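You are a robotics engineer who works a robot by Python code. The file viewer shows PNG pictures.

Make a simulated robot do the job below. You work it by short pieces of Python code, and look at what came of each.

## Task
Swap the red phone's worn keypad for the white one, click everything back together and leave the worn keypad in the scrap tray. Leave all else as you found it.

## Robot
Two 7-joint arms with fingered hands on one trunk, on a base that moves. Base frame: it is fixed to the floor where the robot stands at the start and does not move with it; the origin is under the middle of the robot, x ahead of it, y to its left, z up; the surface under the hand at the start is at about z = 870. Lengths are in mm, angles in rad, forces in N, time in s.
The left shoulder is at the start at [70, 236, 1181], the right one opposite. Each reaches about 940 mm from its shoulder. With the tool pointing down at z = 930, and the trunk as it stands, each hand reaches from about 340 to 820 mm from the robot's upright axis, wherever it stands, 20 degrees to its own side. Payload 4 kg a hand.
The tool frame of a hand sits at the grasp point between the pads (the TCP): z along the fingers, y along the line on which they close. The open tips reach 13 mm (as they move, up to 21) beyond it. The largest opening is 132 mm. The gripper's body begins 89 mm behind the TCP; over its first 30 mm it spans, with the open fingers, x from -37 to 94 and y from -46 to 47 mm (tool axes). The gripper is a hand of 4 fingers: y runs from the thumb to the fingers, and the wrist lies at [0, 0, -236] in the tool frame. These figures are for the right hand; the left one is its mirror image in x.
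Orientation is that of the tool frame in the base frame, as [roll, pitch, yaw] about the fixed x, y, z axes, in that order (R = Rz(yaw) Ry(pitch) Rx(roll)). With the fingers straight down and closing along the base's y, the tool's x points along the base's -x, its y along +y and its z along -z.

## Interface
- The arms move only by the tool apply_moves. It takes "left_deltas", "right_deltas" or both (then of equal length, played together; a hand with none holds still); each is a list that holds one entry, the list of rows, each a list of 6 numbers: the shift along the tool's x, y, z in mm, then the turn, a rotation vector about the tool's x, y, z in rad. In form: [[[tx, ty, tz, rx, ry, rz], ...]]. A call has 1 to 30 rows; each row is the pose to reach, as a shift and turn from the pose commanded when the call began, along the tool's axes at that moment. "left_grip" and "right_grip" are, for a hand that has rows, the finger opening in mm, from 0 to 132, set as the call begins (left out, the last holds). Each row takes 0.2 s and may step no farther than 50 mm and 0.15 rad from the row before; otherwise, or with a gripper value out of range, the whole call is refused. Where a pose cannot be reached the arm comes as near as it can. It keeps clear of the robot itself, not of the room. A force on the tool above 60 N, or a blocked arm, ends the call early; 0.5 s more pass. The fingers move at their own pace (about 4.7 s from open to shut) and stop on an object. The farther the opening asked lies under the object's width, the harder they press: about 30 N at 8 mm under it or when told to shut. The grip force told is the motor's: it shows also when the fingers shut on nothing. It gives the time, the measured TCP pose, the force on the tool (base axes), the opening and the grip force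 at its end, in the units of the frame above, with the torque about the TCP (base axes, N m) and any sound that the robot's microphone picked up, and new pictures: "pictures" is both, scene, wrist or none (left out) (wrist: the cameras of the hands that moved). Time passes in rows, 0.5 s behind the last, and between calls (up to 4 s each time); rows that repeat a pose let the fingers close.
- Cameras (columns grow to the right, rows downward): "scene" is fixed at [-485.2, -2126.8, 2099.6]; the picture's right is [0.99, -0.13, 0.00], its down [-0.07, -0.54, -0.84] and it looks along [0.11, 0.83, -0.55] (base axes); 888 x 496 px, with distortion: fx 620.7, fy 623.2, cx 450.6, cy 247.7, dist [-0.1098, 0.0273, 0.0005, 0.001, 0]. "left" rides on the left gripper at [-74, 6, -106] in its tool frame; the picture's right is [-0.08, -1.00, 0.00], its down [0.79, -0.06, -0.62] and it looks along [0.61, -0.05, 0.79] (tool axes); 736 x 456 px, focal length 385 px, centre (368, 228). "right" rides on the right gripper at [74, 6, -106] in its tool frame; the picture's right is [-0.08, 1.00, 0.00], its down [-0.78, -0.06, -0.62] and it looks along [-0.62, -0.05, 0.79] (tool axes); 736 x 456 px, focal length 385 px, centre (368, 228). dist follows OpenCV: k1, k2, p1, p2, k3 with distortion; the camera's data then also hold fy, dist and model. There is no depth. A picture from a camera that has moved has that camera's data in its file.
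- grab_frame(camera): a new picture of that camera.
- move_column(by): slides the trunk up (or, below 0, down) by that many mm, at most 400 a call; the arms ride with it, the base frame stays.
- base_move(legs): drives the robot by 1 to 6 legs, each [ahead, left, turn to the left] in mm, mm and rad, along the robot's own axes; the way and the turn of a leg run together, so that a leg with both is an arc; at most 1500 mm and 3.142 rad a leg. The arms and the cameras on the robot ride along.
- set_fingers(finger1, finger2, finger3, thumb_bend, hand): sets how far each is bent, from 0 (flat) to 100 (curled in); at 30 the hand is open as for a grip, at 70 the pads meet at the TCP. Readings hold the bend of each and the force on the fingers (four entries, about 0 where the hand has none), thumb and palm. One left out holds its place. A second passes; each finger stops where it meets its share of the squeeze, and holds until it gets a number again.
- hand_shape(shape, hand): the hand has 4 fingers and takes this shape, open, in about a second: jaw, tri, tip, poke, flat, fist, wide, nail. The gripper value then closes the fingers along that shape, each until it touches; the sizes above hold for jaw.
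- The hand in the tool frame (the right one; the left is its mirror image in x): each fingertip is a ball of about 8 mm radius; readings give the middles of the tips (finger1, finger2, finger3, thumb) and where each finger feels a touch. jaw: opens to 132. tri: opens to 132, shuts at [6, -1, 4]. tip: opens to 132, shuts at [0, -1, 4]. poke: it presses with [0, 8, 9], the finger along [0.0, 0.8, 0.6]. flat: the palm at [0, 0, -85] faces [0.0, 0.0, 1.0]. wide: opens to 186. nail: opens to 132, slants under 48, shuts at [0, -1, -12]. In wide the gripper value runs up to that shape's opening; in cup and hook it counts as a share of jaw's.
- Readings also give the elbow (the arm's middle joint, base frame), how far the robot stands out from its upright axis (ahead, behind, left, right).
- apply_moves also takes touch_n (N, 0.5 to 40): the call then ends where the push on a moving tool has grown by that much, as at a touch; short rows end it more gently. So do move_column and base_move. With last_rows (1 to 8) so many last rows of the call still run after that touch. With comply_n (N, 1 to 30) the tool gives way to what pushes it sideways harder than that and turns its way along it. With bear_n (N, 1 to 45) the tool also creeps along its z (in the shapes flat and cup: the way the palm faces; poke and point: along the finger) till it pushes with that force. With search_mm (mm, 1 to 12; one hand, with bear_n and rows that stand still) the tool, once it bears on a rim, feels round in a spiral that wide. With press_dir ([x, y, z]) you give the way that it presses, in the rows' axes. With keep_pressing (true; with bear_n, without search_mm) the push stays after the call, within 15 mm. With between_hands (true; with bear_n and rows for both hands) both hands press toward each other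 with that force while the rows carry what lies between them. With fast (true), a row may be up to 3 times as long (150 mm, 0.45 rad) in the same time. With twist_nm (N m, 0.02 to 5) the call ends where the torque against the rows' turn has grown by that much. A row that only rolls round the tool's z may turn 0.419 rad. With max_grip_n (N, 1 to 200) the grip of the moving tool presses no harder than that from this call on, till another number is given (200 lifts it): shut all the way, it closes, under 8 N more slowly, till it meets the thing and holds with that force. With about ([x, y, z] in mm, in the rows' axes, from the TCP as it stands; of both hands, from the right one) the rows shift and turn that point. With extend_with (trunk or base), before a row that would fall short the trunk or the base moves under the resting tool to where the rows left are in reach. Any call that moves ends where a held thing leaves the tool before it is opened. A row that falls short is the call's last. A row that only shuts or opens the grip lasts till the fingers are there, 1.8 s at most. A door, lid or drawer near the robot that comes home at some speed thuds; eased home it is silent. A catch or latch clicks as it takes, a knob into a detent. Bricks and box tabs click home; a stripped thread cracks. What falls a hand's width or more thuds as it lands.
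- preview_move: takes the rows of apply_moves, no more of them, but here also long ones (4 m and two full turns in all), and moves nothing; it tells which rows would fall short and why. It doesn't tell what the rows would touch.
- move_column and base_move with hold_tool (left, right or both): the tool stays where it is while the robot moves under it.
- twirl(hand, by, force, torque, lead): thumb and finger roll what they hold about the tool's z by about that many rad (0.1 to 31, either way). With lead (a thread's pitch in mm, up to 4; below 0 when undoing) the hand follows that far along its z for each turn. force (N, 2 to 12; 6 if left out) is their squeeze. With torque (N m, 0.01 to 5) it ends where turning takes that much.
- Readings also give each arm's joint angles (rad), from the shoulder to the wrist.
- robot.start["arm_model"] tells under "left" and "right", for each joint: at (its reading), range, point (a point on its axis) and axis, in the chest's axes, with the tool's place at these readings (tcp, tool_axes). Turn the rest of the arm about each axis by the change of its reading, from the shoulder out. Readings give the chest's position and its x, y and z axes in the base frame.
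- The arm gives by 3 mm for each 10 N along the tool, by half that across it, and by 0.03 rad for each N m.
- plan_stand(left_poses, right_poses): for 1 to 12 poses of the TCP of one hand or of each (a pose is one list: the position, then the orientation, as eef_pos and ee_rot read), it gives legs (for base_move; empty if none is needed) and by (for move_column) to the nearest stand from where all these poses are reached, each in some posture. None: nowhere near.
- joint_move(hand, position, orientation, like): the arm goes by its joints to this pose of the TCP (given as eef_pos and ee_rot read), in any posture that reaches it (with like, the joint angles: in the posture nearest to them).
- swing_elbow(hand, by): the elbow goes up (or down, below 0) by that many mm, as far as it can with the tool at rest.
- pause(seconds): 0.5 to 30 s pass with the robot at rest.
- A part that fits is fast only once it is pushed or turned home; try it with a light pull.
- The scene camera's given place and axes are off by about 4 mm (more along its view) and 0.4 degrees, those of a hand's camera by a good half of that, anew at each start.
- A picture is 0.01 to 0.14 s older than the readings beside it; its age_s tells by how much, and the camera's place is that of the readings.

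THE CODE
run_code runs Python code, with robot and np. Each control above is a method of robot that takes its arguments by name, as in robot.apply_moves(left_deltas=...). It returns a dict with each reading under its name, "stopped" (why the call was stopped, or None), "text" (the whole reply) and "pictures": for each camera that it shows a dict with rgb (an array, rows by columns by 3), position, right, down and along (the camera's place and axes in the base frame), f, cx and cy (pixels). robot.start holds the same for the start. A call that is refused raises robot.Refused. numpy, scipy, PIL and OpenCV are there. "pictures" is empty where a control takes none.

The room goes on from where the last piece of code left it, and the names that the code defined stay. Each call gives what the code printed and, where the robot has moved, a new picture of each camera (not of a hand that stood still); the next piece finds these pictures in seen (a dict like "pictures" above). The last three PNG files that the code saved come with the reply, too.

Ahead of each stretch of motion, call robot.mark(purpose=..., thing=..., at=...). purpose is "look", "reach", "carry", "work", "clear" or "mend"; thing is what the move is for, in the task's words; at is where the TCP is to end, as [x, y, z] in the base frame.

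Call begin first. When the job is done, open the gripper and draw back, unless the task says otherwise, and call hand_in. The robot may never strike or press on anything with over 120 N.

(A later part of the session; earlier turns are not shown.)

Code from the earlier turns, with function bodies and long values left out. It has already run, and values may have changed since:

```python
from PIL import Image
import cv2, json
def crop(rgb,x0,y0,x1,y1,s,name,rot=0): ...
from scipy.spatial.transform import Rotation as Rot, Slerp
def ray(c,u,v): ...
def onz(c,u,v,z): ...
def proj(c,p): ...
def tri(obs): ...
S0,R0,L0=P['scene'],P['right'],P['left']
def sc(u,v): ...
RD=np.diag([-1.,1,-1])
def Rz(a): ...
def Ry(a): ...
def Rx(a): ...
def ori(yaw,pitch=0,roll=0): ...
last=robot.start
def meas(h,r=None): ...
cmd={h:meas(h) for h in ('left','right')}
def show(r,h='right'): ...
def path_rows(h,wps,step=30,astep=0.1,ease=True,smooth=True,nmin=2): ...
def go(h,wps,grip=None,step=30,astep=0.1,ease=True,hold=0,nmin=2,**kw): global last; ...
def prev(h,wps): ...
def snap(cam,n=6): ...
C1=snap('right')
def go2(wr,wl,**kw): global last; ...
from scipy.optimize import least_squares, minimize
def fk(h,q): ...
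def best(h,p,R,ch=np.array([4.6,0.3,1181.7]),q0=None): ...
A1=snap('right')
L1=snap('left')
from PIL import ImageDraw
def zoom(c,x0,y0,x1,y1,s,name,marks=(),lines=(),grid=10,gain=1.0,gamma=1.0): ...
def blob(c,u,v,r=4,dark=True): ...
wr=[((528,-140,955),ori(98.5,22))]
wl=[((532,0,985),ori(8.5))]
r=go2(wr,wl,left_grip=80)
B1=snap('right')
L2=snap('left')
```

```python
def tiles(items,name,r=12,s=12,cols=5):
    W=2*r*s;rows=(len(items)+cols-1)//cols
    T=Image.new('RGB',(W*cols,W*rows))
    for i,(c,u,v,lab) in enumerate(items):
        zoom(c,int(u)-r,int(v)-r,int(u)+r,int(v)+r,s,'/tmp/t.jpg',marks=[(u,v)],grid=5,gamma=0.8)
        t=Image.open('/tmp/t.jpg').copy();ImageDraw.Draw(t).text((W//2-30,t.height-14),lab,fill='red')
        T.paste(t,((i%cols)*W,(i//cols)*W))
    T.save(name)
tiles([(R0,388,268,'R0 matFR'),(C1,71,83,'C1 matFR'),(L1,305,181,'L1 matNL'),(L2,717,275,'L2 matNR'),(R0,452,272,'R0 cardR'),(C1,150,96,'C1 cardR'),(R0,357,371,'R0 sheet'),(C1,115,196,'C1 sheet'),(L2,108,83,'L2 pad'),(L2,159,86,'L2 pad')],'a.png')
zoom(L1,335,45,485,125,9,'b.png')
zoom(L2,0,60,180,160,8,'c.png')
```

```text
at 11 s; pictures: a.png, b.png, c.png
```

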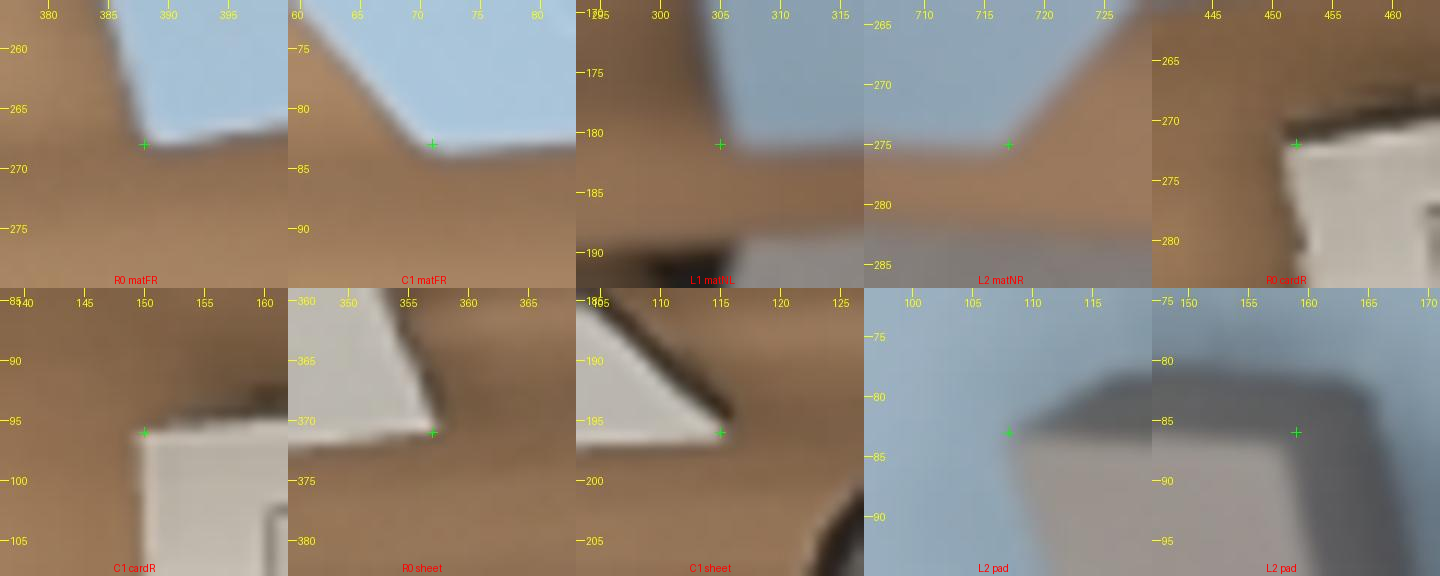

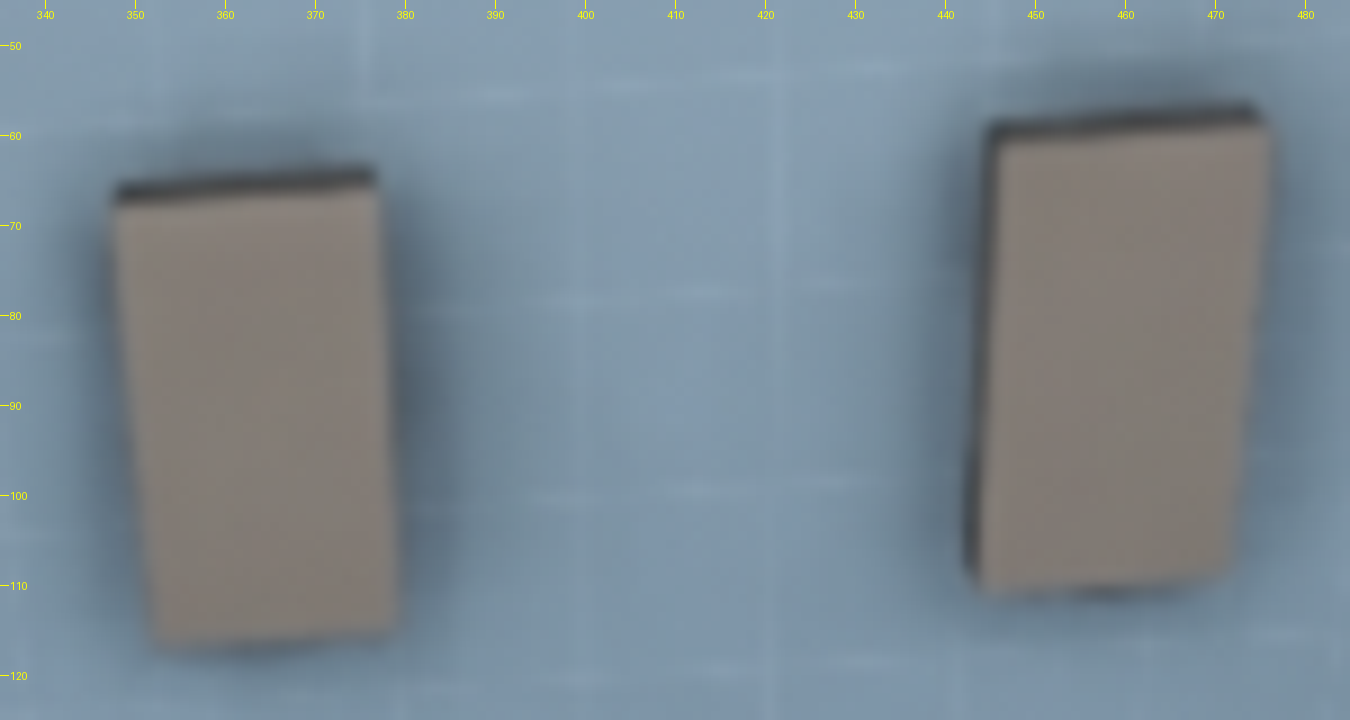

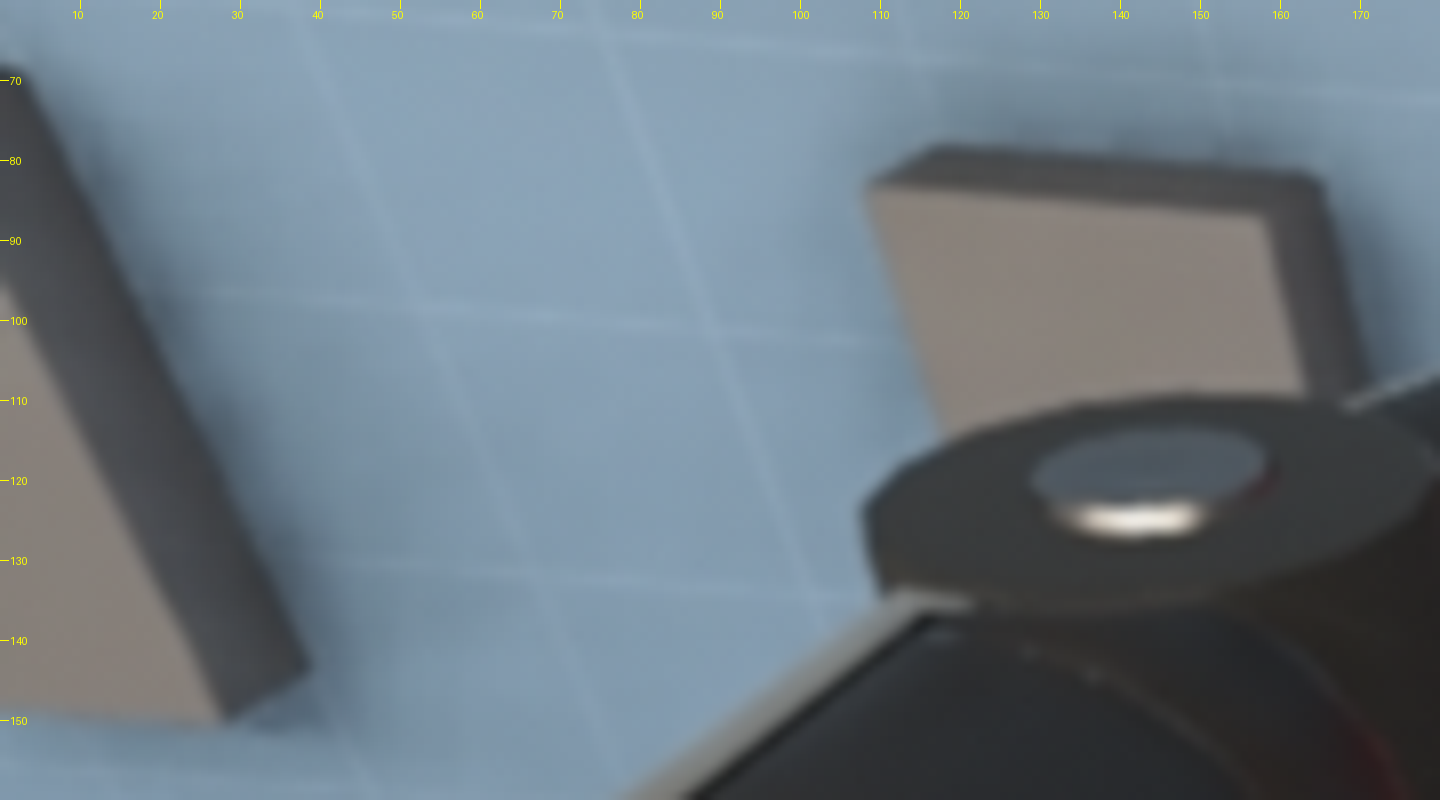

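```python
V={'R0':(R0,'right'),'C1':(C1,'right'),'A1':(A1,'right'),'B1':(B1,'right'),'L1':(L1,'left'),'L2':(L2,'left')}
OB=[]
def ob(n,v,u,w,s=0.5): OB.append((n,v,float(u),float(w),s))
dots={'A1':{'N':[(221,104.5),(203,104.5),(190,104),(177,103.5),(164.5,103)],'M':[(225,126),(208,125.5),(196,125),(183.5,124.5),(171,124)],'F':[(229,146),(212.5,145.3),(201,145),(189,144.3),(177,144)]},
'B1':{'F':[(369.7,52),(371,67),(372.3,81.5),(373.5,95),(374.7,112.5)][::-1],'M':[(402,49),(402,65),(402,79),(402,92.5),(402,110)][::-1],'N':[(434.7,46),(433.5,62),(432.3,77),(431.2,90.5),(429.8,108)][::-1]},
'L2':{'F':np.array([(1260,370),(1297,373),(1322,374),(1347,376),(1372,378)])/2.2,'M':np.array([(1242,410),(1277,412),(1302,414),(1326,415),(1351,417)])/2.2,'N':np.array([(1225,447),(1259,449),(1282,451),(1306,453),(1330,454)])/2.2}}
for v in dots:
    for c in dots[v]:
        for i,(u,w) in enumerate(dots[v][c]):
            if v=='L2' and c=='N' and i==0: continue
            ob('d%s%d'%(c,i),v,*blob(V[v][0],u,w,5.5 if v=='B1' else 4),0.25)
ob('lens','A1',*blob(A1,424.5,246.5,6),.3);ob('lens','L1',*blob(L1,641,18,6),.3);ob('lens','B1',309,271.8,.3);ob('lens','L2',*blob(L2,375.6,63.8,10),.3)
ob('spk','A1',447,108.3,.3);ob('spk','B1',438.5,264.3,.3);ob('spk','L1',604.2,133.4,.4);ob('spk','L2',361.3,227,.3)
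ob('plNR','A1',370,38.7);ob('plNR','B1',479.3,201);ob('plNR','L2',417.8,238.6)
ob('plNL','A1',524.3,45);ob('plNL','L1',542.5,149.6);ob('plNL','L2',300.3,231)
ob('plFR','A1',362.3,250.2);ob('plFR','B1',258,216)
ob('plFL','A1',469.8,253.2)
ob('matFR','R0',388,268.4);ob('matFR','C1',70.5,83.8);ob('matNL','L1',305.6,181.7);ob('matNL','B1',457.7,321.5);ob('matNR','L2',717.2,276);ob('matFL','B1',223,333)
ob('cardR','R0',451,271.8);ob('cardR','C1',149.5,96);ob('sheet','R0',357.5,371);ob('sheet','C1',116,196.7)
# rests
for n,(u,w) in dict(aFL=(446,60.6),aFR=(476.3,58.7),aNR=(471.7,109.3),aNL=(443.7,111.3),bFL=(347.5,67.8),bFR=(377.2,65.8),bNR=(379.3,115.3),bNL=(352,117.2)).items(): ob(n,'L1',u,w)
for n,(u,w) in dict(aFR=(362.1,289),aNR=(406.8,286.7),aNL=(405.9,295.6),aFL=(364.2,297.8),bFR=(368.8,314.8),bNR=(406,312.8),bNL=(405.6,319.1),bFL=(370.2,321),cFR=(219.8,296.7),cNR=(262,294.6),cNL=(269.8,302.8),cFL=(229.5,305),dFR=(248.8,320.8),dNR=(284.6,318.8),dNL=(289.9,324.7),dFL=(255,326.6)).items(): ob(n,'B1',u,w)
ob('aFL','L2',108,83);ob('aFR','L2',158,87);ob('bNR','L2',28,150.5)
ob('cNR','A1',543.5,296,1);ob('cFR','A1',529.2,329.3,1)
def adj(c,x):
    Rc=np.array([c['right'],c['down'],c['along']]).T
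    U,_,Vt=np.linalg.svd(Rc);Rc=U@Vt
    R=Rc@Rot.from_rotvec(x[3:6]).as_matrix()
    d=dict(c);d['position']=c['position']+Rc@x[:3];d['right'],d['down'],d['along']=R.T
    return d
def bundle(groups):
    names=sorted({o[0] for o in OB});vs=list(V)
    p0=[]
    for n in names:
        o=[(V[v][0],u,w) for m,v,u,w,s in OB if m==n]
        p0.append(tri(o)[0] if len(o)>1 else onz(*o[0],882))
    def un(x):
        cam={'right':x[:6],'left':x[6:12]}
        pv={v:x[12+6*i:18+6*i] for i,v in enumerate(vs)}
        k=12+6*len(vs)
        return cam,pv,dict(zip(names,x[k:].reshape(-1,3)))
    def res(x):
        cam,pv,pt=un(x);cs={v:adj(V[v][0],cam[V[v][1]]+pv[v]) for v in vs}
        r=[(proj(cs[v],pt[n])-[u,w])/s for n,v,u,w,s in OB]
        for h in cam: r.append(cam[h]/[2.5,2.5,2.5,.005,.005,.005])
        for v in vs: r.append(pv[v]/[.3,.3,.3,.001,.001,.001])
        for g in groups:
            z=np.array([pt[n][2] for n in names if g(n)]);r.append((z-z.mean())/0.15)
        return np.concatenate(r)
    s=least_squares(res,np.r_[np.zeros(12+6*len(vs)),np.ravel(p0)],x_scale='jac')
    cam,pv,pt=un(s.x)
    e=s.fun[:2*len(OB)].reshape(-1,2)
    print('rms',np.sqrt((e**2).mean()),[(o[0],o[1],x.round(1)) for o,x in zip(OB,e) if np.abs(x).max()>2])
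    return cam,pv,pt
GR=[lambda n:n[0]=='d' and n[2].isdigit(),lambda n:n in('lens','spk'),lambda n:n[:2]=='pl',lambda n:n[:3]=='mat',lambda n:len(n)==3 and n[0] in 'abcd' and n[2] in 'LR']
CAM,PV,PT=bundle(GR)
for h in CAM: print(h,CAM[h][:3],np.degrees(CAM[h][3:]))
for v in PV: print(v,PV[v][:3],np.degrees(PV[v][3:]))
for n in PT: print(n,PT[n])
```

```text
rms 0.2582464548566156 []
right [0.43 0.66 1.2 ] [ 0.21 -0.26 -0.03]
left [-0.66  0.8  -0.05] [-0.08 -0.27 -0.1 ]
R0 [ 0.04 -0.02 -0.  ] [0.   0.01 0.  ]
C1 [-0.04  0.04 -0.01] [-0.01 -0.01 -0.01]
A1 [-0.07  0.23 -0.15] [-0.02 -0.02 -0.02]
B1 [ 0.08 -0.24  0.18] [0.03 0.01 0.03]
L1 [-0.04  0.05  0.08] [-0.01 -0.02  0.01]
L2 [ 0.03 -0.04 -0.08] [ 0.01  0.01 -0.02]
aFL [509.51 137.51 887.77]
aFR [513.16 112.12 887.77]
aNL [465.86 131.05 887.8 ]
aNR [469.37 105.54 887.79]
bFL [497.26 221.69 887.79]
bFR [500.86 196.18 887.79]
bNL [453.37 215.53 887.78]
bNR [457.24 190.48 887.79]
cFL [653.2  158.71 887.79]
cFR [656.85 133.03 887.79]
cNL [609.62 152.1  887.79]
cNR [613.64 126.09 887.82]
cardR [ 792.66 -186.72  874.84]
dF0 [ 520.35 -123.65  892.23]
dF1 [ 521.81 -133.55  892.2 ]
dF2 [ 522.82 -140.53  892.2 ]
dF3 [ 523.85 -147.48  892.2 ]
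dF4 [ 524.86 -154.37  892.2 ]
dFL [641.61 242.5  887.79]
dFR [644.34 217.24 887.79]
dM0 [ 507.97 -125.46  892.22]
dM1 [ 509.39 -135.4   892.22]
dM2 [ 510.39 -142.34  892.22]
dM3 [ 511.4  -149.24  892.21]
dM4 [ 512.41 -156.21  892.21]
dN0 [ 495.45 -127.28  892.24]
dN1 [ 496.99 -137.22  892.26]
dN2 [ 497.98 -144.13  892.23]
dN3 [ 498.98 -151.09  892.23]
dN4 [ 500.   -158.04  892.23]
dNL [597.26 235.26 887.79]
dNR [600.87 210.09 887.79]
lens [557.31   5.05 915.67]
matFL [699.69 310.12 877.52]
matFR [ 780.7  -245.89  877.51]
matNL [373.06 262.17 877.53]
matNR [ 453.47 -295.57  877.52]
plFL [577.44  48.22 891.19]
plFR [589.3  -30.47 891.22]
plNL [436.1   27.42 891.19]
plNR [447.41 -51.13 891.18]
sheet [ 955.96 -291.96  872.55]
spk [467.    -8.15 915.54]
at 11 s; pictures: none, as the robot has not moved
```

```python
YAW=8.35; O=np.array([512.5,-1.5,0]); RP=Rz(np.radians(YAW))
def W(u,v,z): return O+RP@np.array([u,v,z],float)
def Ph(p): return RP.T@(np.array(p,float)-O)
def cal(c,h,v=None): return adj(c,CAM[h]+(PV[v] if v else 0))
cA,cB,cL1,cL2=cal(A1,'right','A1'),cal(B1,'right','B1'),cal(L1,'left','L1'),cal(L2,'left','L2')
def plane(c,f,a0,a1,b0,b1,s=10,gamma=0.8,gain=1.0,tick=5,lab='',lines=()):
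    a,b=np.meshgrid(a0+(np.arange(int((a1-a0)*s))+.5)/s,b1-(np.arange(int((b1-b0)*s))+.5)/s)
    Q=np.stack(np.broadcast_arrays(*f(a,b)),-1)@RP.T+O-c['position']
    z=Q@c['along'];x=c['cx']+c['f']*(Q@c['right'])/z-.5;y=c['cy']+c['f']*(Q@c['down'])/z-.5
    im=cv2.remap(c['rgb'],x.astype(np.float32),y.astype(np.float32),cv2.INTER_CUBIC)
    im=Image.fromarray((255*np.clip(im*gain/255,0,1)**gamma).astype(np.uint8));d=ImageDraw.Draw(im)
    g=lambda p,q:((p-a0)*s,(b1-q)*s)
    for p in np.arange(np.ceil(a0/tick)*tick,a1,tick):
        d.text((g(p,0)[0]-6,0),'%d'%p,fill='yellow')
        for q in np.arange(np.ceil(b0/tick)*tick,b1,tick):
            X,Y=g(p,q);d.line([X-2,Y,X+2,Y],fill='yellow');d.line([X,Y-2,X,Y+2],fill='yellow')
    for q in np.arange(np.ceil(b0/tick)*tick,b1,tick): d.text((0,g(0,q)[1]-5),'%d'%q,fill='yellow')
    for l in lines: d.line([g(*p) for p in l],fill='cyan')
    d.text((30,14),lab,fill='white')
    return im
def top(c,z,u0=-70,u1=70,v0=-32,v1=32,**k): return plane(c,lambda a,b:(a,b,z),u0,u1,v0,v1,**k)
def side(c,v,u0=-70,u1=70,z0=890,z1=925,**k): return plane(c,lambda a,b:(a,v,b),u0,u1,z0,z1,**k)
def stack(ims,name,hor=False):
    if hor:
        T=Image.new('RGB',(sum(i.width for i in ims),max(i.height for i in ims)));x=0
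        for i in ims: T.paste(i,(x,0));x+=i.width
    else:
        T=Image.new('RGB',(max(i.width for i in ims),sum(i.height for i in ims)));y=0
        for i in ims: T.paste(i,(0,y));y+=i.height
    T.save(name)
stack([top(cA,915.6),top(cL2,915.6)],'a.png')
stack([side(cB,-24.5),side(cL1,24.5)],'b.png')
for k in 'abcd': print(k,Ph(np.mean([PT[k+s] for s in('FL','FR','NL','NR')],0)))
for n in ('lens','spk','dM0','dM4','dF0','dN0'): print(n,Ph(PT[n]))
print(Ph(cmd['left'][0]),Ph(meas('left')[0]))
```

```text
a [ -4.91 125.09 887.78]
b [ -4.82 210.4  887.79]
c [140.45 124.91 887.8 ]
d [140.45 209.6  887.79]
lens [ 45.29  -0.03 915.67]
spk [-45.98   0.03 915.54]
dM0 [ -22.49 -121.99  892.22]
dM4 [ -22.55 -153.06  892.21]
dF0 [  -9.97 -121.99  892.23]
dN0 [ -35.13 -121.97  892.24]
[ 19.51  -1.35 985.  ] [ 18.85   0.37 986.7 ]
at 11 s; pictures: a.png, b.png
```

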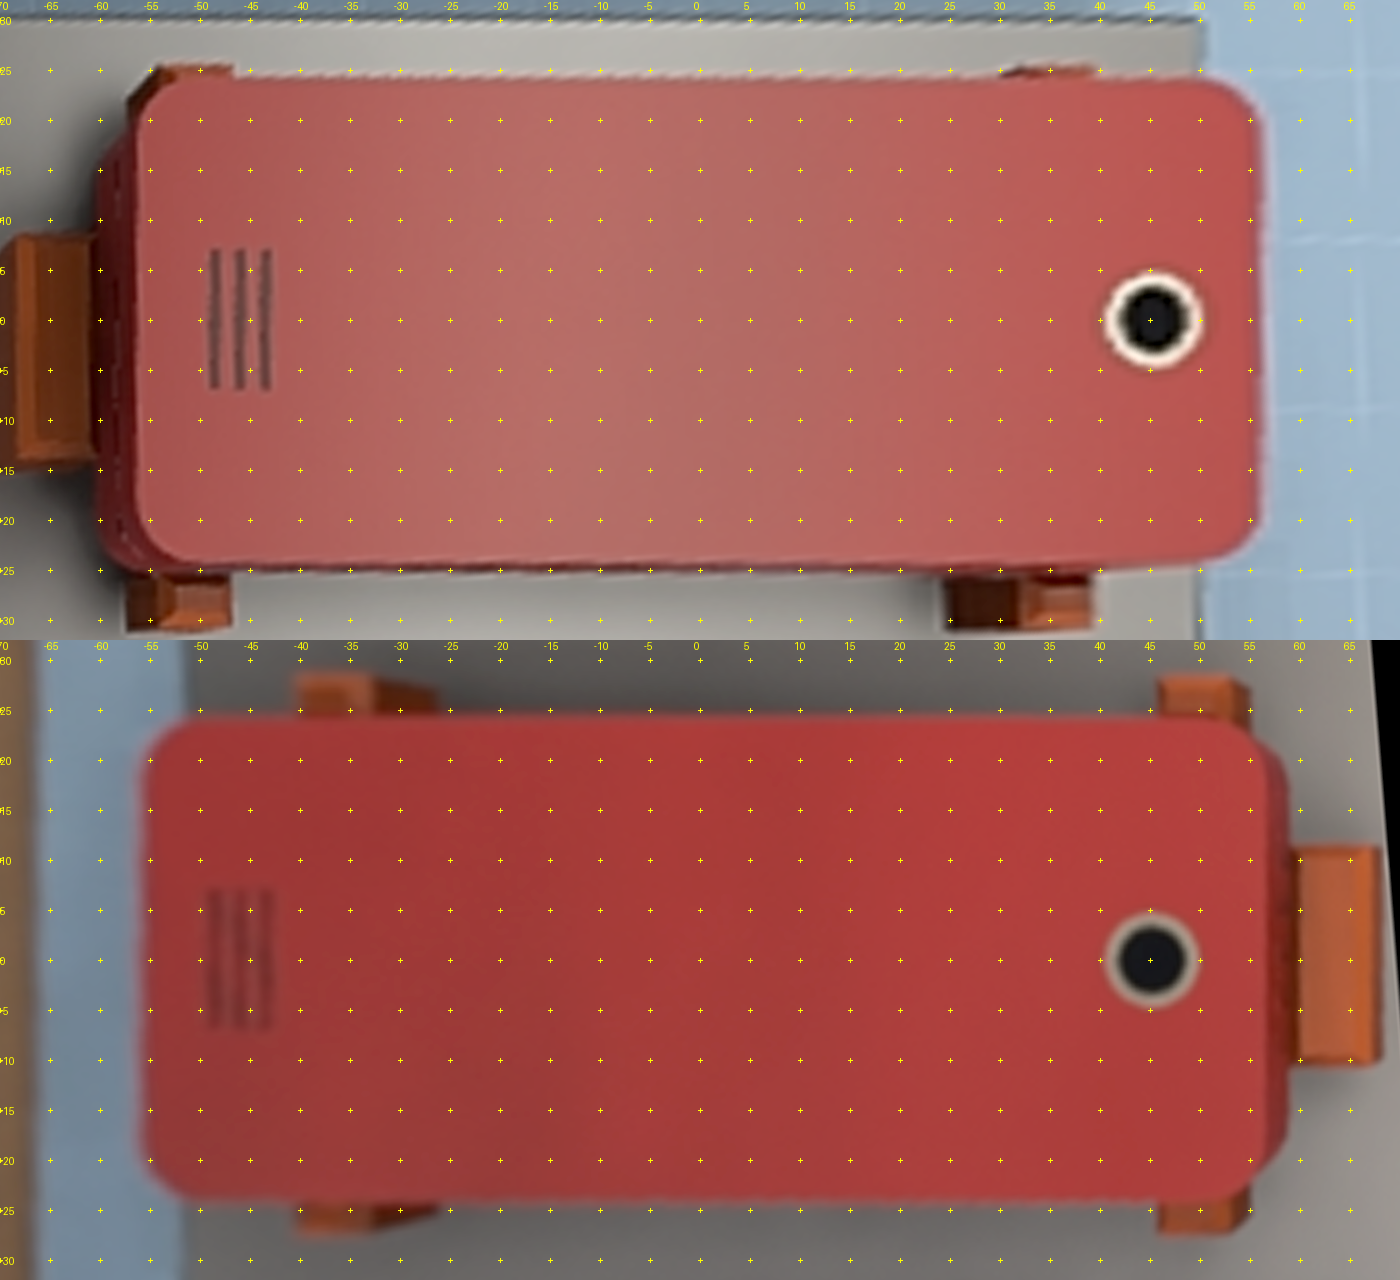

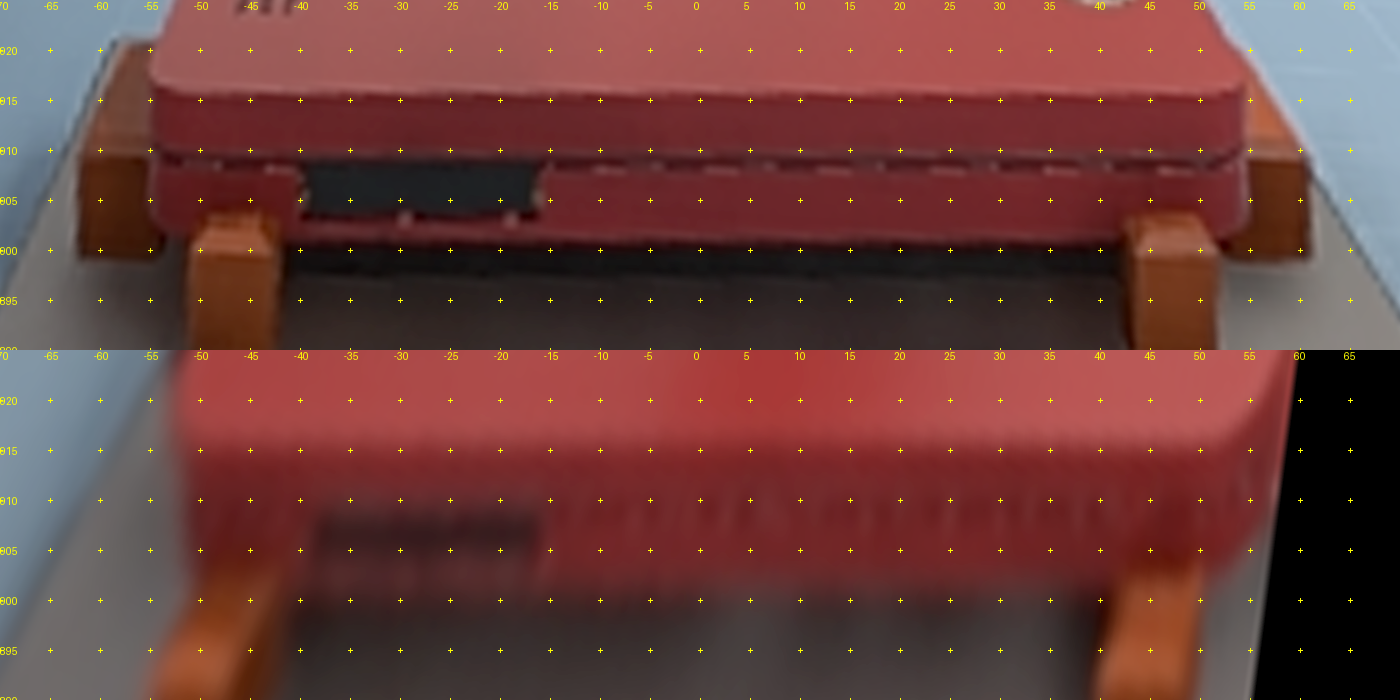

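```python
def sync(h): cmd[h]=meas(h)
def st(r,h='left'):
    p,R=meas(h,r)
    e=np.degrees(Rot.from_matrix(RP.T@R@RD.T).as_rotvec())
    print('t',r['clock'],'stop:',r['stopped'],'| tcp(ph)',Ph(p),'rot',e,'| F',RP.T@np.array(r[h+'_wrist_force']),'T',RP.T@np.array(r[h+'_torque']),'| w',r[h+'_grip_width'],'g',r[h+'_grasp_force'],'ff',r[h+'_finger forces'])
    print('   tips',[list(Ph(p+R@np.array(t)).round(1).tolist()) for t in r[h+'_fingertips']],r[h+'_bend'])
    for k in r:
        if k not in robot.start and 'joints allow' not in k: print('   +',k,r[k])
RL=ori(YAW)
sync('left')
robot.mark(purpose='reach',thing="red phone's back cover",at=W(0,1,917.5).tolist())
r=go('left',[(W(2,1,945),RL),(W(0,1,917.5),RL,12)],grip=60,step=20); st(r)
B2=snap('right',3);L3=snap('left',3)
zoom(B2,250,175,490,335,6,'a.png',gamma=0.7)
stack([top(cal(L3,'left'),915.6,v0=-50,v1=50,gamma=0.7),side(cal(B2,'right'),-38,gamma=0.6)],'b.png')
print(r['text'])
```

```text
t 12.8 stop: None | tcp(ph) [ -1.14   1.18 916.  ] rot [0.15 0.   0.05] | F [0.01 0.1  0.  ] T [-0.   -0.02  0.  ] | w 59.4 g 0.1 ff [0.0, 0.0, 0.0, 0.0, 0.0, 0.0]
   tips [[21.7, 39.1, 910.6], [-1.0, 39.2, 911.8], [-23.6, 38.5, 910.9], [-1.0, -38.0, 913.0]] [52.0, 52.0, 52.0, 52.0]
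clock: 12.8
left_eef_pos: [511.2, -0.5, 916.0]
left_ee_rot: [3.139, 0.0, -2.995]
left_wrist_force: [0.0, 0.1, 0.0]
left_torque: [0.0, -0.02, 0.0]
left_grip_width: 59.4
left_grasp_force: 0.1
left_shape: jaw
left_bend: [52.0, 52.0, 52.0, 52.0]
left_finger forces: [0.0, 0.0, 0.0, 0.0, 0.0, 0.0]
left_fingertips: [[-22.9, 37.9, 5.5], [-0.2, 38.0, 4.3], [22.4, 37.3, 5.2], [-0.1, -39.2, 2.9]]
left_joint angles: [2.066, 0.106, -2.077, 1.674, -1.077, 0.442, -1.44]
left_elbow: [381.9, 244.8, 1332.1]
right_eef_pos: [525.9, -140.8, 955.7]
right_ee_rot: [3.141, 0.389, -1.43]
right_wrist_force: [-0.3, -0.4, -0.1]
right_torque: [-0.02, -0.01, 0.0]
right_grip_width: 132.1
right_grasp_force: 0.0
right_shape: jaw
right_bend: [30.0, 30.0, 30.0, 30.0]
right_finger forces: [0.1, 0.0, 0.1, 0.0, 0.1, 0.0]
right_fingertips: [[22.8, 74.1, 4.5], [0.0, 74.6, 5.4], [-23.3, 74.1, 5.4], [0.0, -74.8, 3.5]]
right_joint angles: [2.15, 0.709, -2.19, 1.841, -0.88, 0.567, -0.494]
right_elbow: [315.7, -443.7, 1320.5]
left joints allow a turn about the tool's z of: [1.745, -4.538]
trunk travel left (down, up): [-661.0, 279.0]
robot x, y, heading: [-0.9, 5.3, 0.004]
stands out: [613.0, 288.0, 311.0, 526.0]
chest position: [5.1, -0.6, 1181.8]
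chest axes: [[1.0, 0.0, -0.0039], [0.0, 1.0, 0.001], [0.0039, -0.001, 1.0]]
at 13 s; pictures: scene, left, a.png, b.png
```

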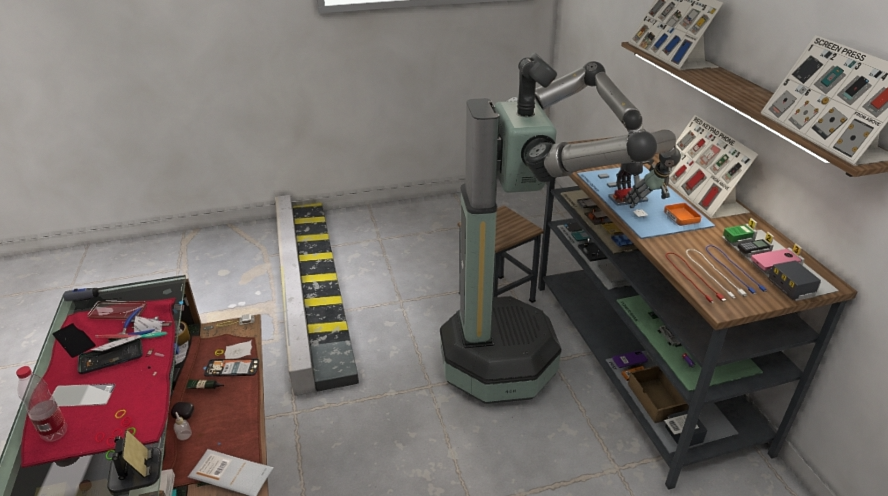

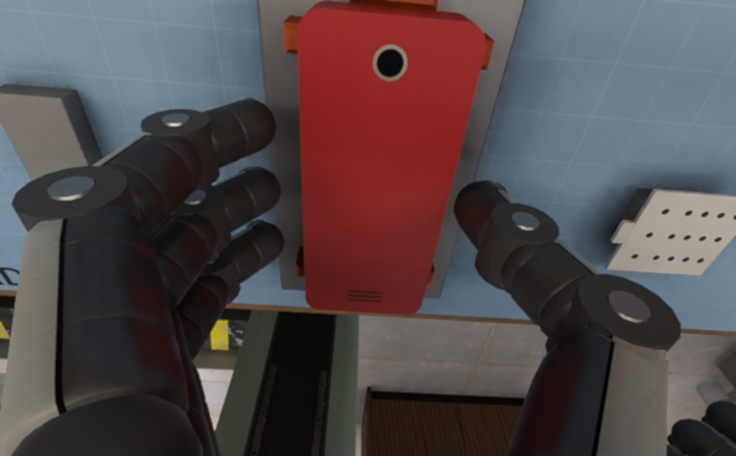

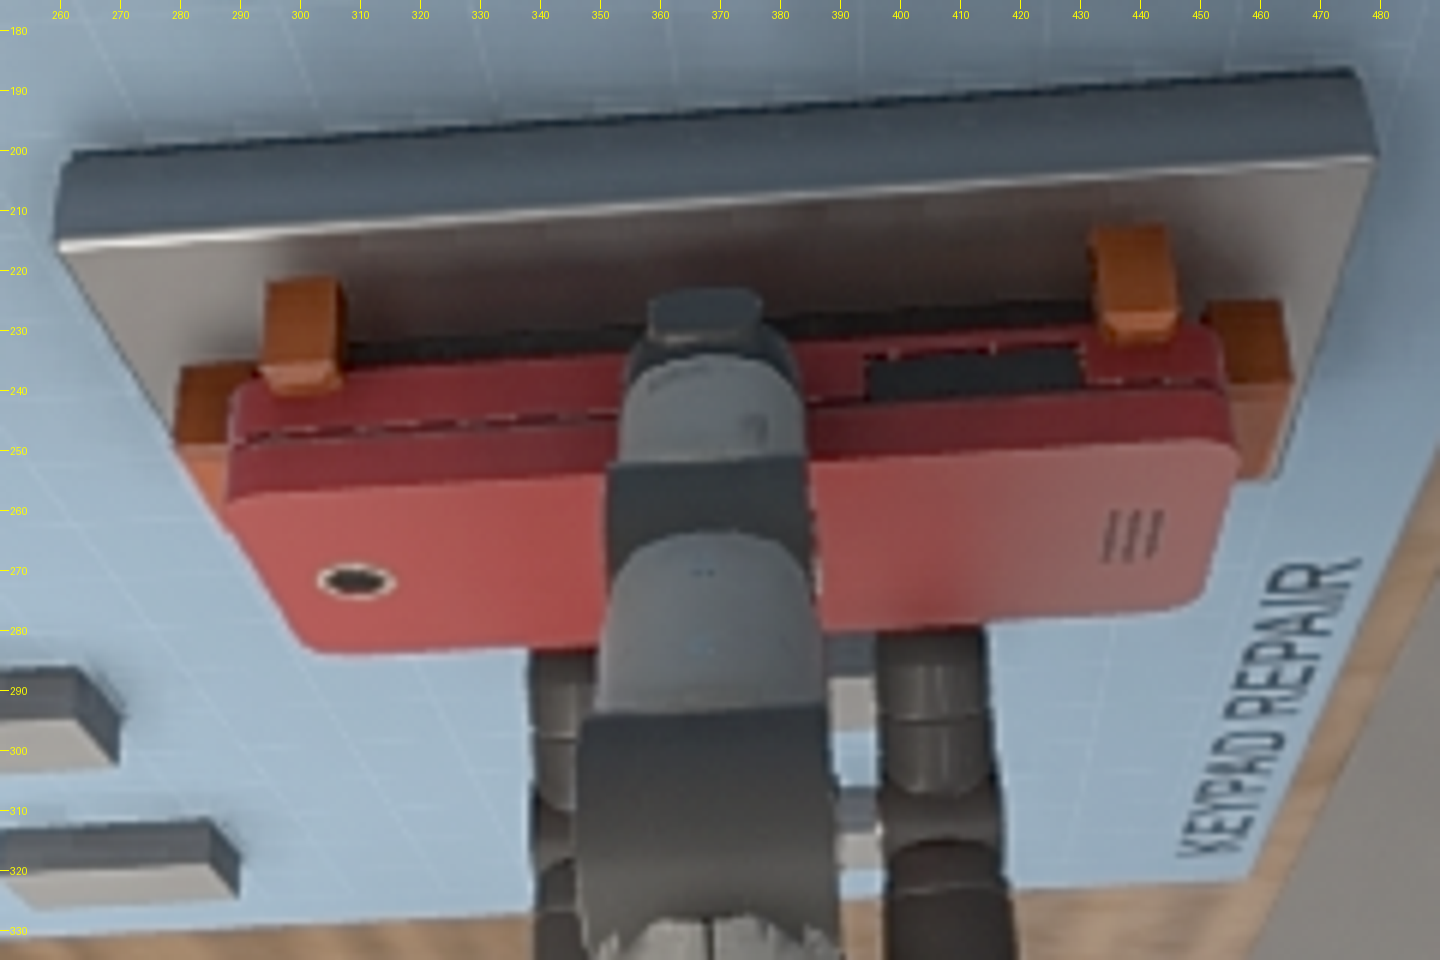

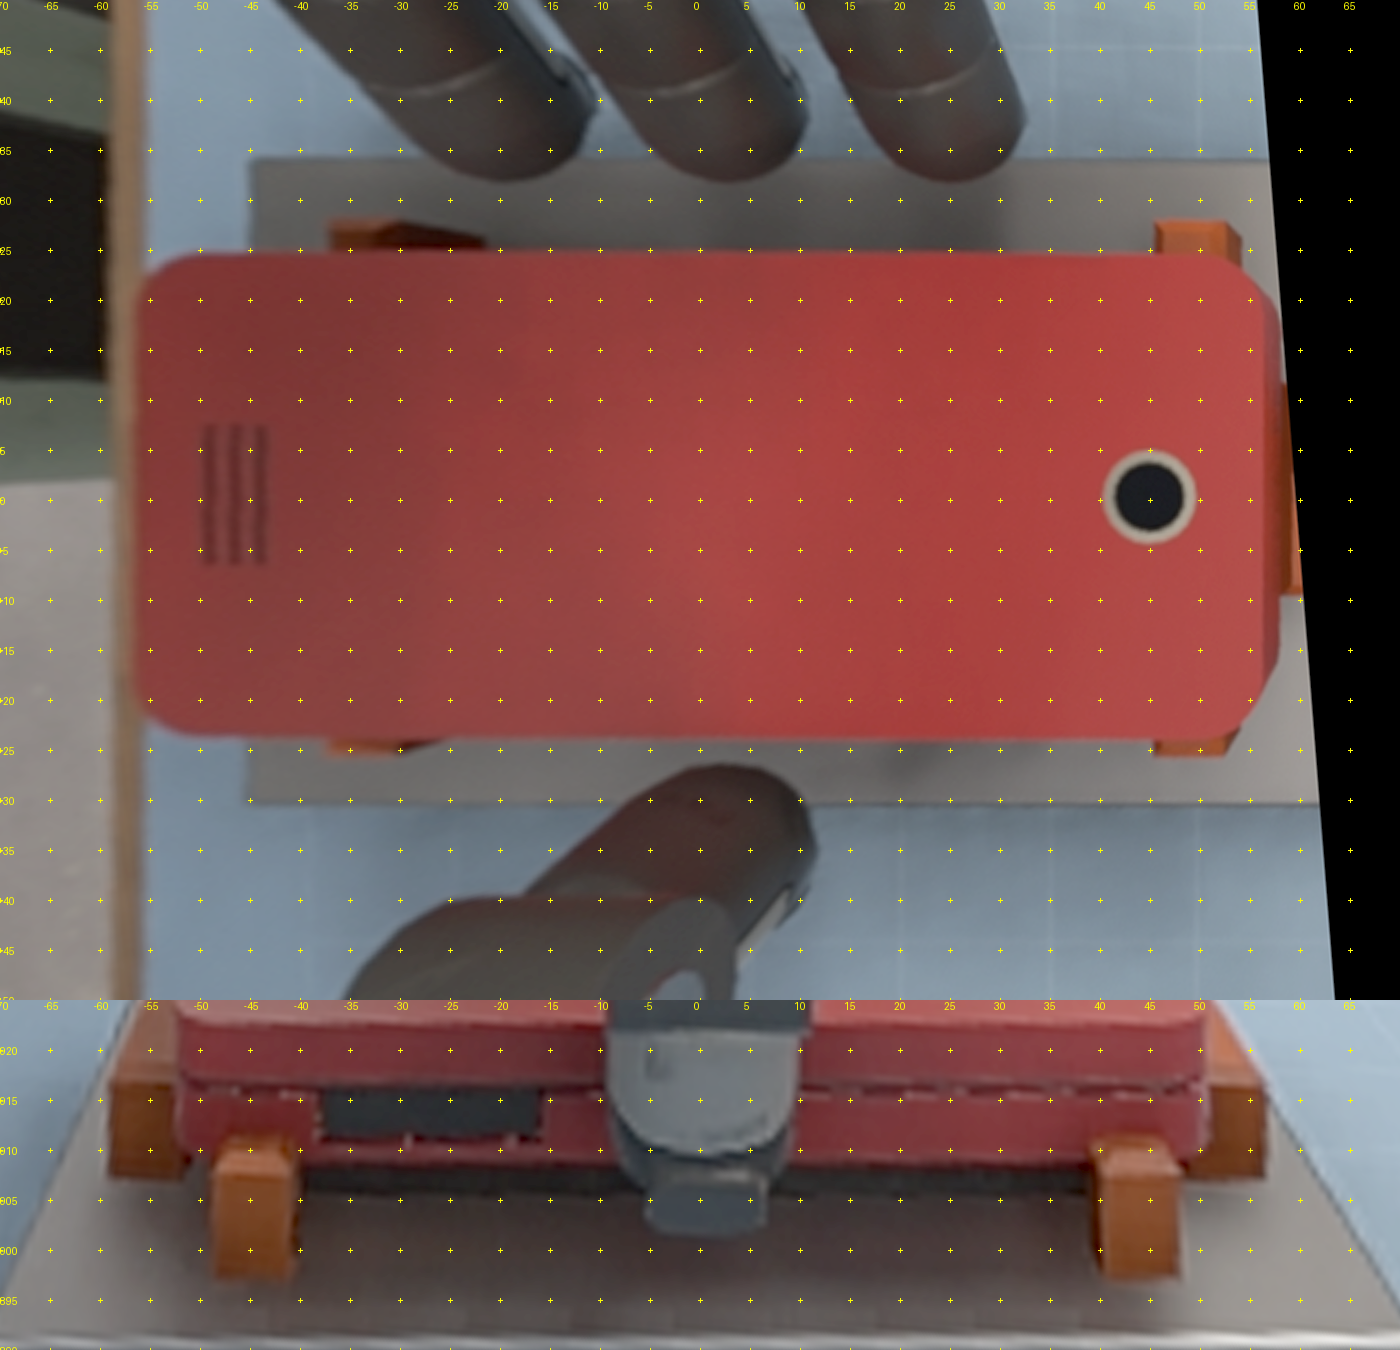

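```python
sync('left')
robot.mark(purpose='reach',thing="red phone's back cover",at=W(-0.5,-0.6,916.8).tolist())
r=go('left',[(W(-0.5,-0.6,916.8),RL)],grip=38,max_grip_n=15,hold=3); st(r)
B2=snap('right',3);L3=snap('left',3)
stack([top(cal(L3,'left'),915.6,v0=-50,v1=50,gamma=0.7),side(cal(B2,'right'),-24.5,gamma=0.6)],'b.png')
```

```text
t 13.9 stop: None | tcp(ph) [  0.75   0.29 916.9 ] rot [-0.32  0.17  0.16] | F [0.62 0.11 0.9 ] T [ 0.01 -0.   -0.02] | w 44.8 g 15.0 ff [4.1, 4.1, 4.1, 0.1, 12.3, 0.0]
   tips [[23.6, 30.3, 912.3], [0.9, 30.3, 912.4], [-22.2, 30.3, 911.7], [0.1, -30.5, 914.1]] [57.0, 57.0, 57.0, 57.0]
   + left_mean force [-0.2, -0.06, 0.04]
   + left_touch [[-22.4, 24.1, 5.1], [0.7, 24.7, 4.9], [22.8, 24.1, 4.4], [0.2, -23.9, 3.5]]
   + right_mean force [-0.04, 0.37, -0.09]
at 14 s; pictures: scene, left, b.png
```

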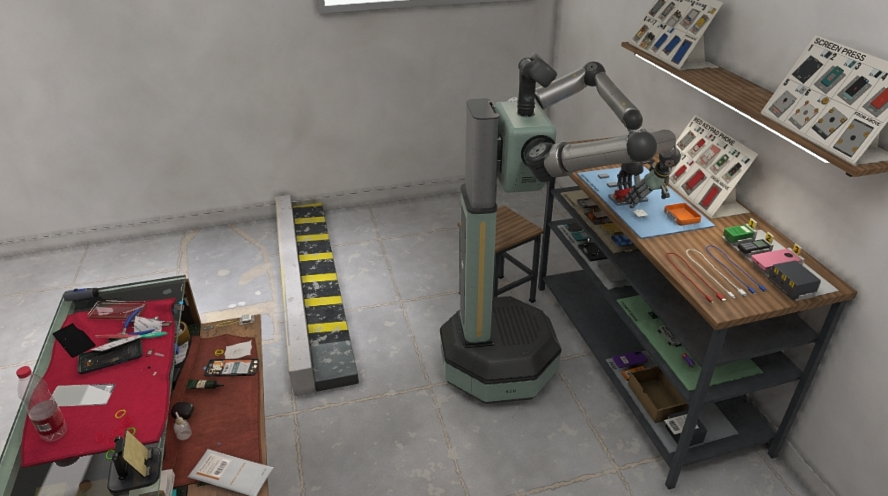

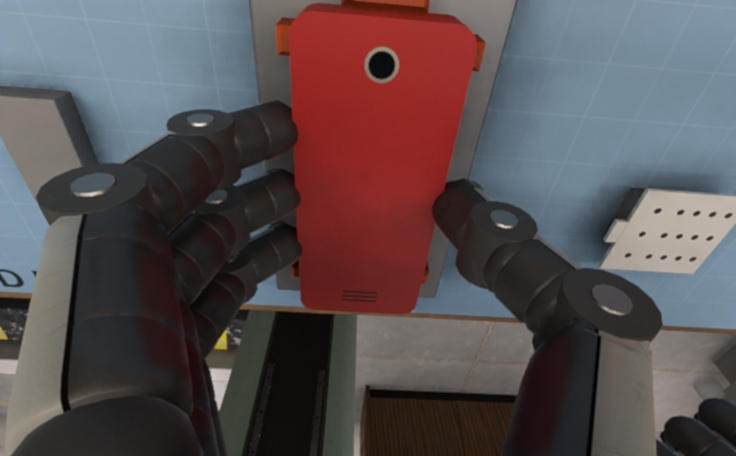

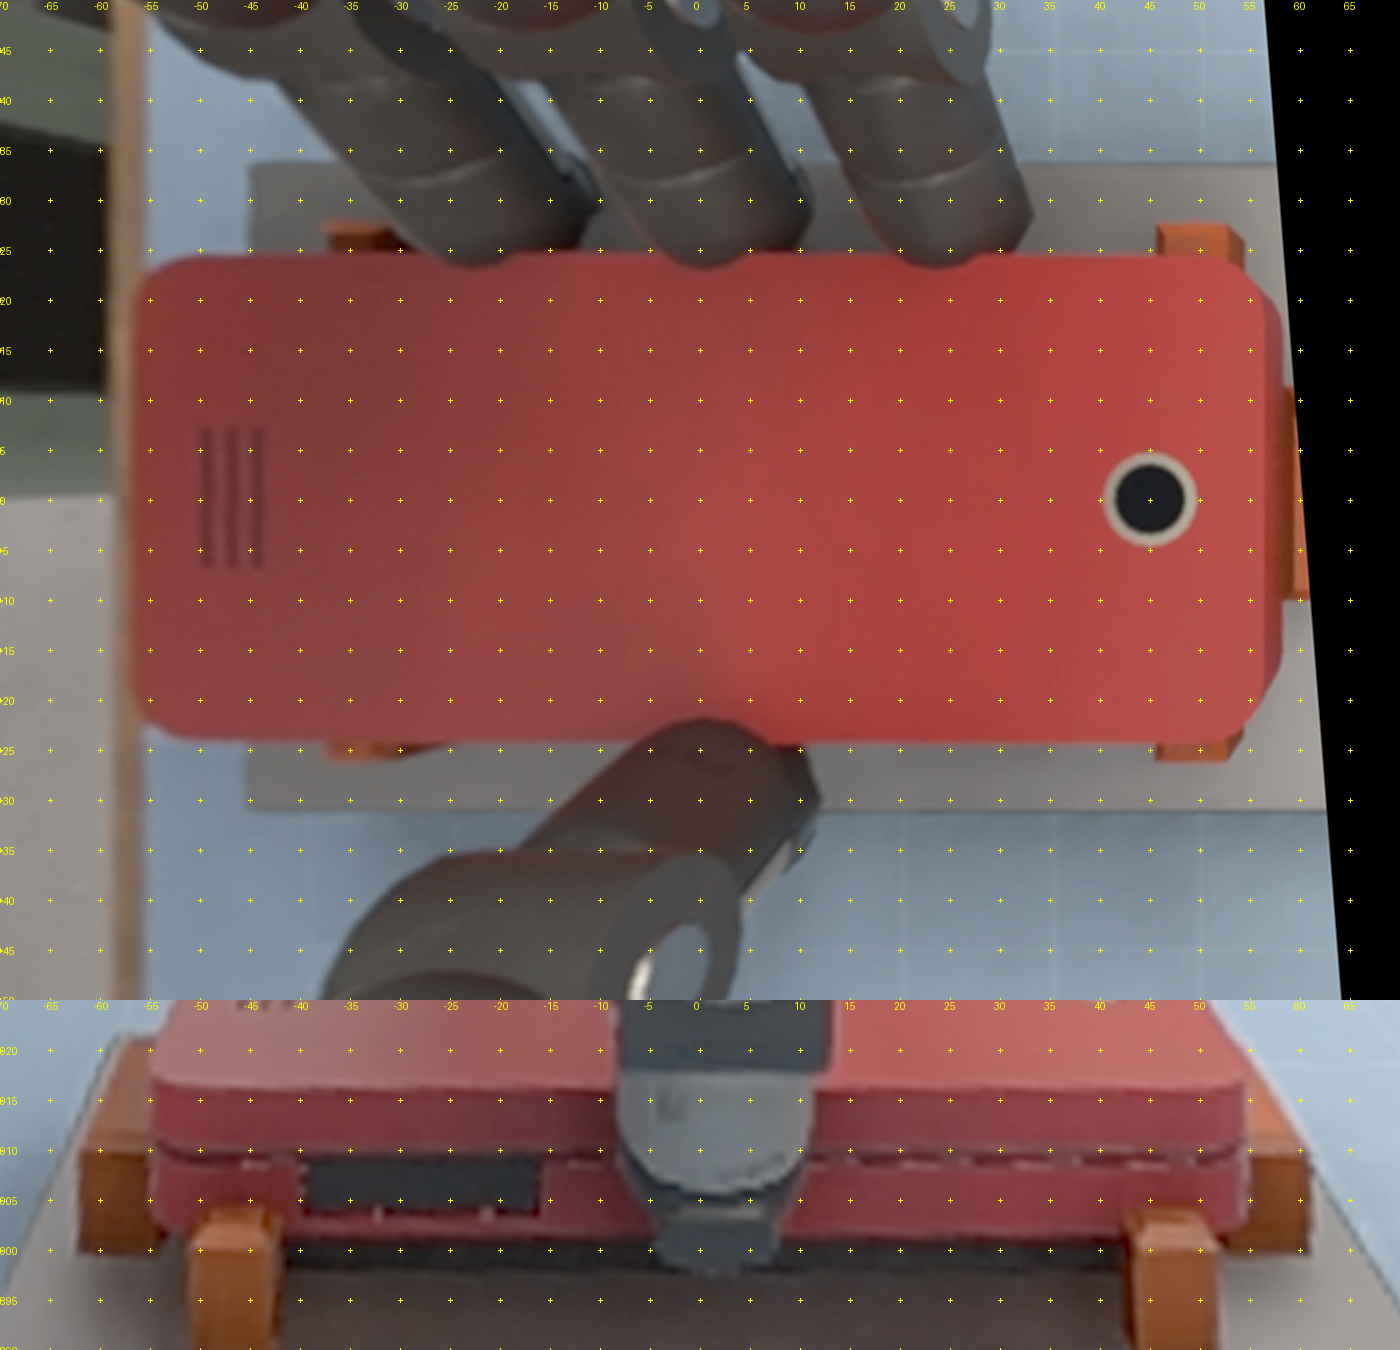

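```python
REF={}
REF['cover']=dict(pose=meas('left'),L=L3,B=B2,r=last)
p,R=cmd['left']
robot.mark(purpose='work',thing="back cover",at=(p+[0,0,14]).tolist())
r=go('left',[(p+[0,0,14],R)],step=2,ease=False,touch_n=22); st(r)
def look2(z,zs=(890,945),v=-24.5,name='b.png',**k):
    global B2,L3
    B2=snap('right',3);L3=snap('left',3)
    stack([top(cal(L3,'left'),z,v0=-38,v1=38,gamma=k.get('g',0.7)),side(cal(B2,'right','B1'),v,z0=zs[0],z1=zs[1],gamma=k.get('g',0.6))],name)
look2(915.6+14)
```

```text
t 15.8 stop: None | tcp(ph) [  0.08  -2.23 931.5 ] rot [-0.32  0.17  0.16] | F [-0.34 -0.25 -0.6 ] T [-0.04 -0.01  0.01] | w 45.0 g 14.7 ff [4.2, 4.3, 4.3, 0.0, 12.9, 0.0]
   tips [[22.9, 27.8, 926.9], [0.2, 27.7, 927.0], [-22.8, 27.8, 926.3], [-0.5, -33.1, 928.7]] [57.0, 57.0, 57.0, 57.0]
   + left_touch [[-23.6, 23.8, 6.1], [-0.1, 23.8, 4.6], [22.5, 24.6, 4.8], [0.1, -24.0, 3.0]]
   + heard pop
at 16 s; pictures: scene, left, b.png
```

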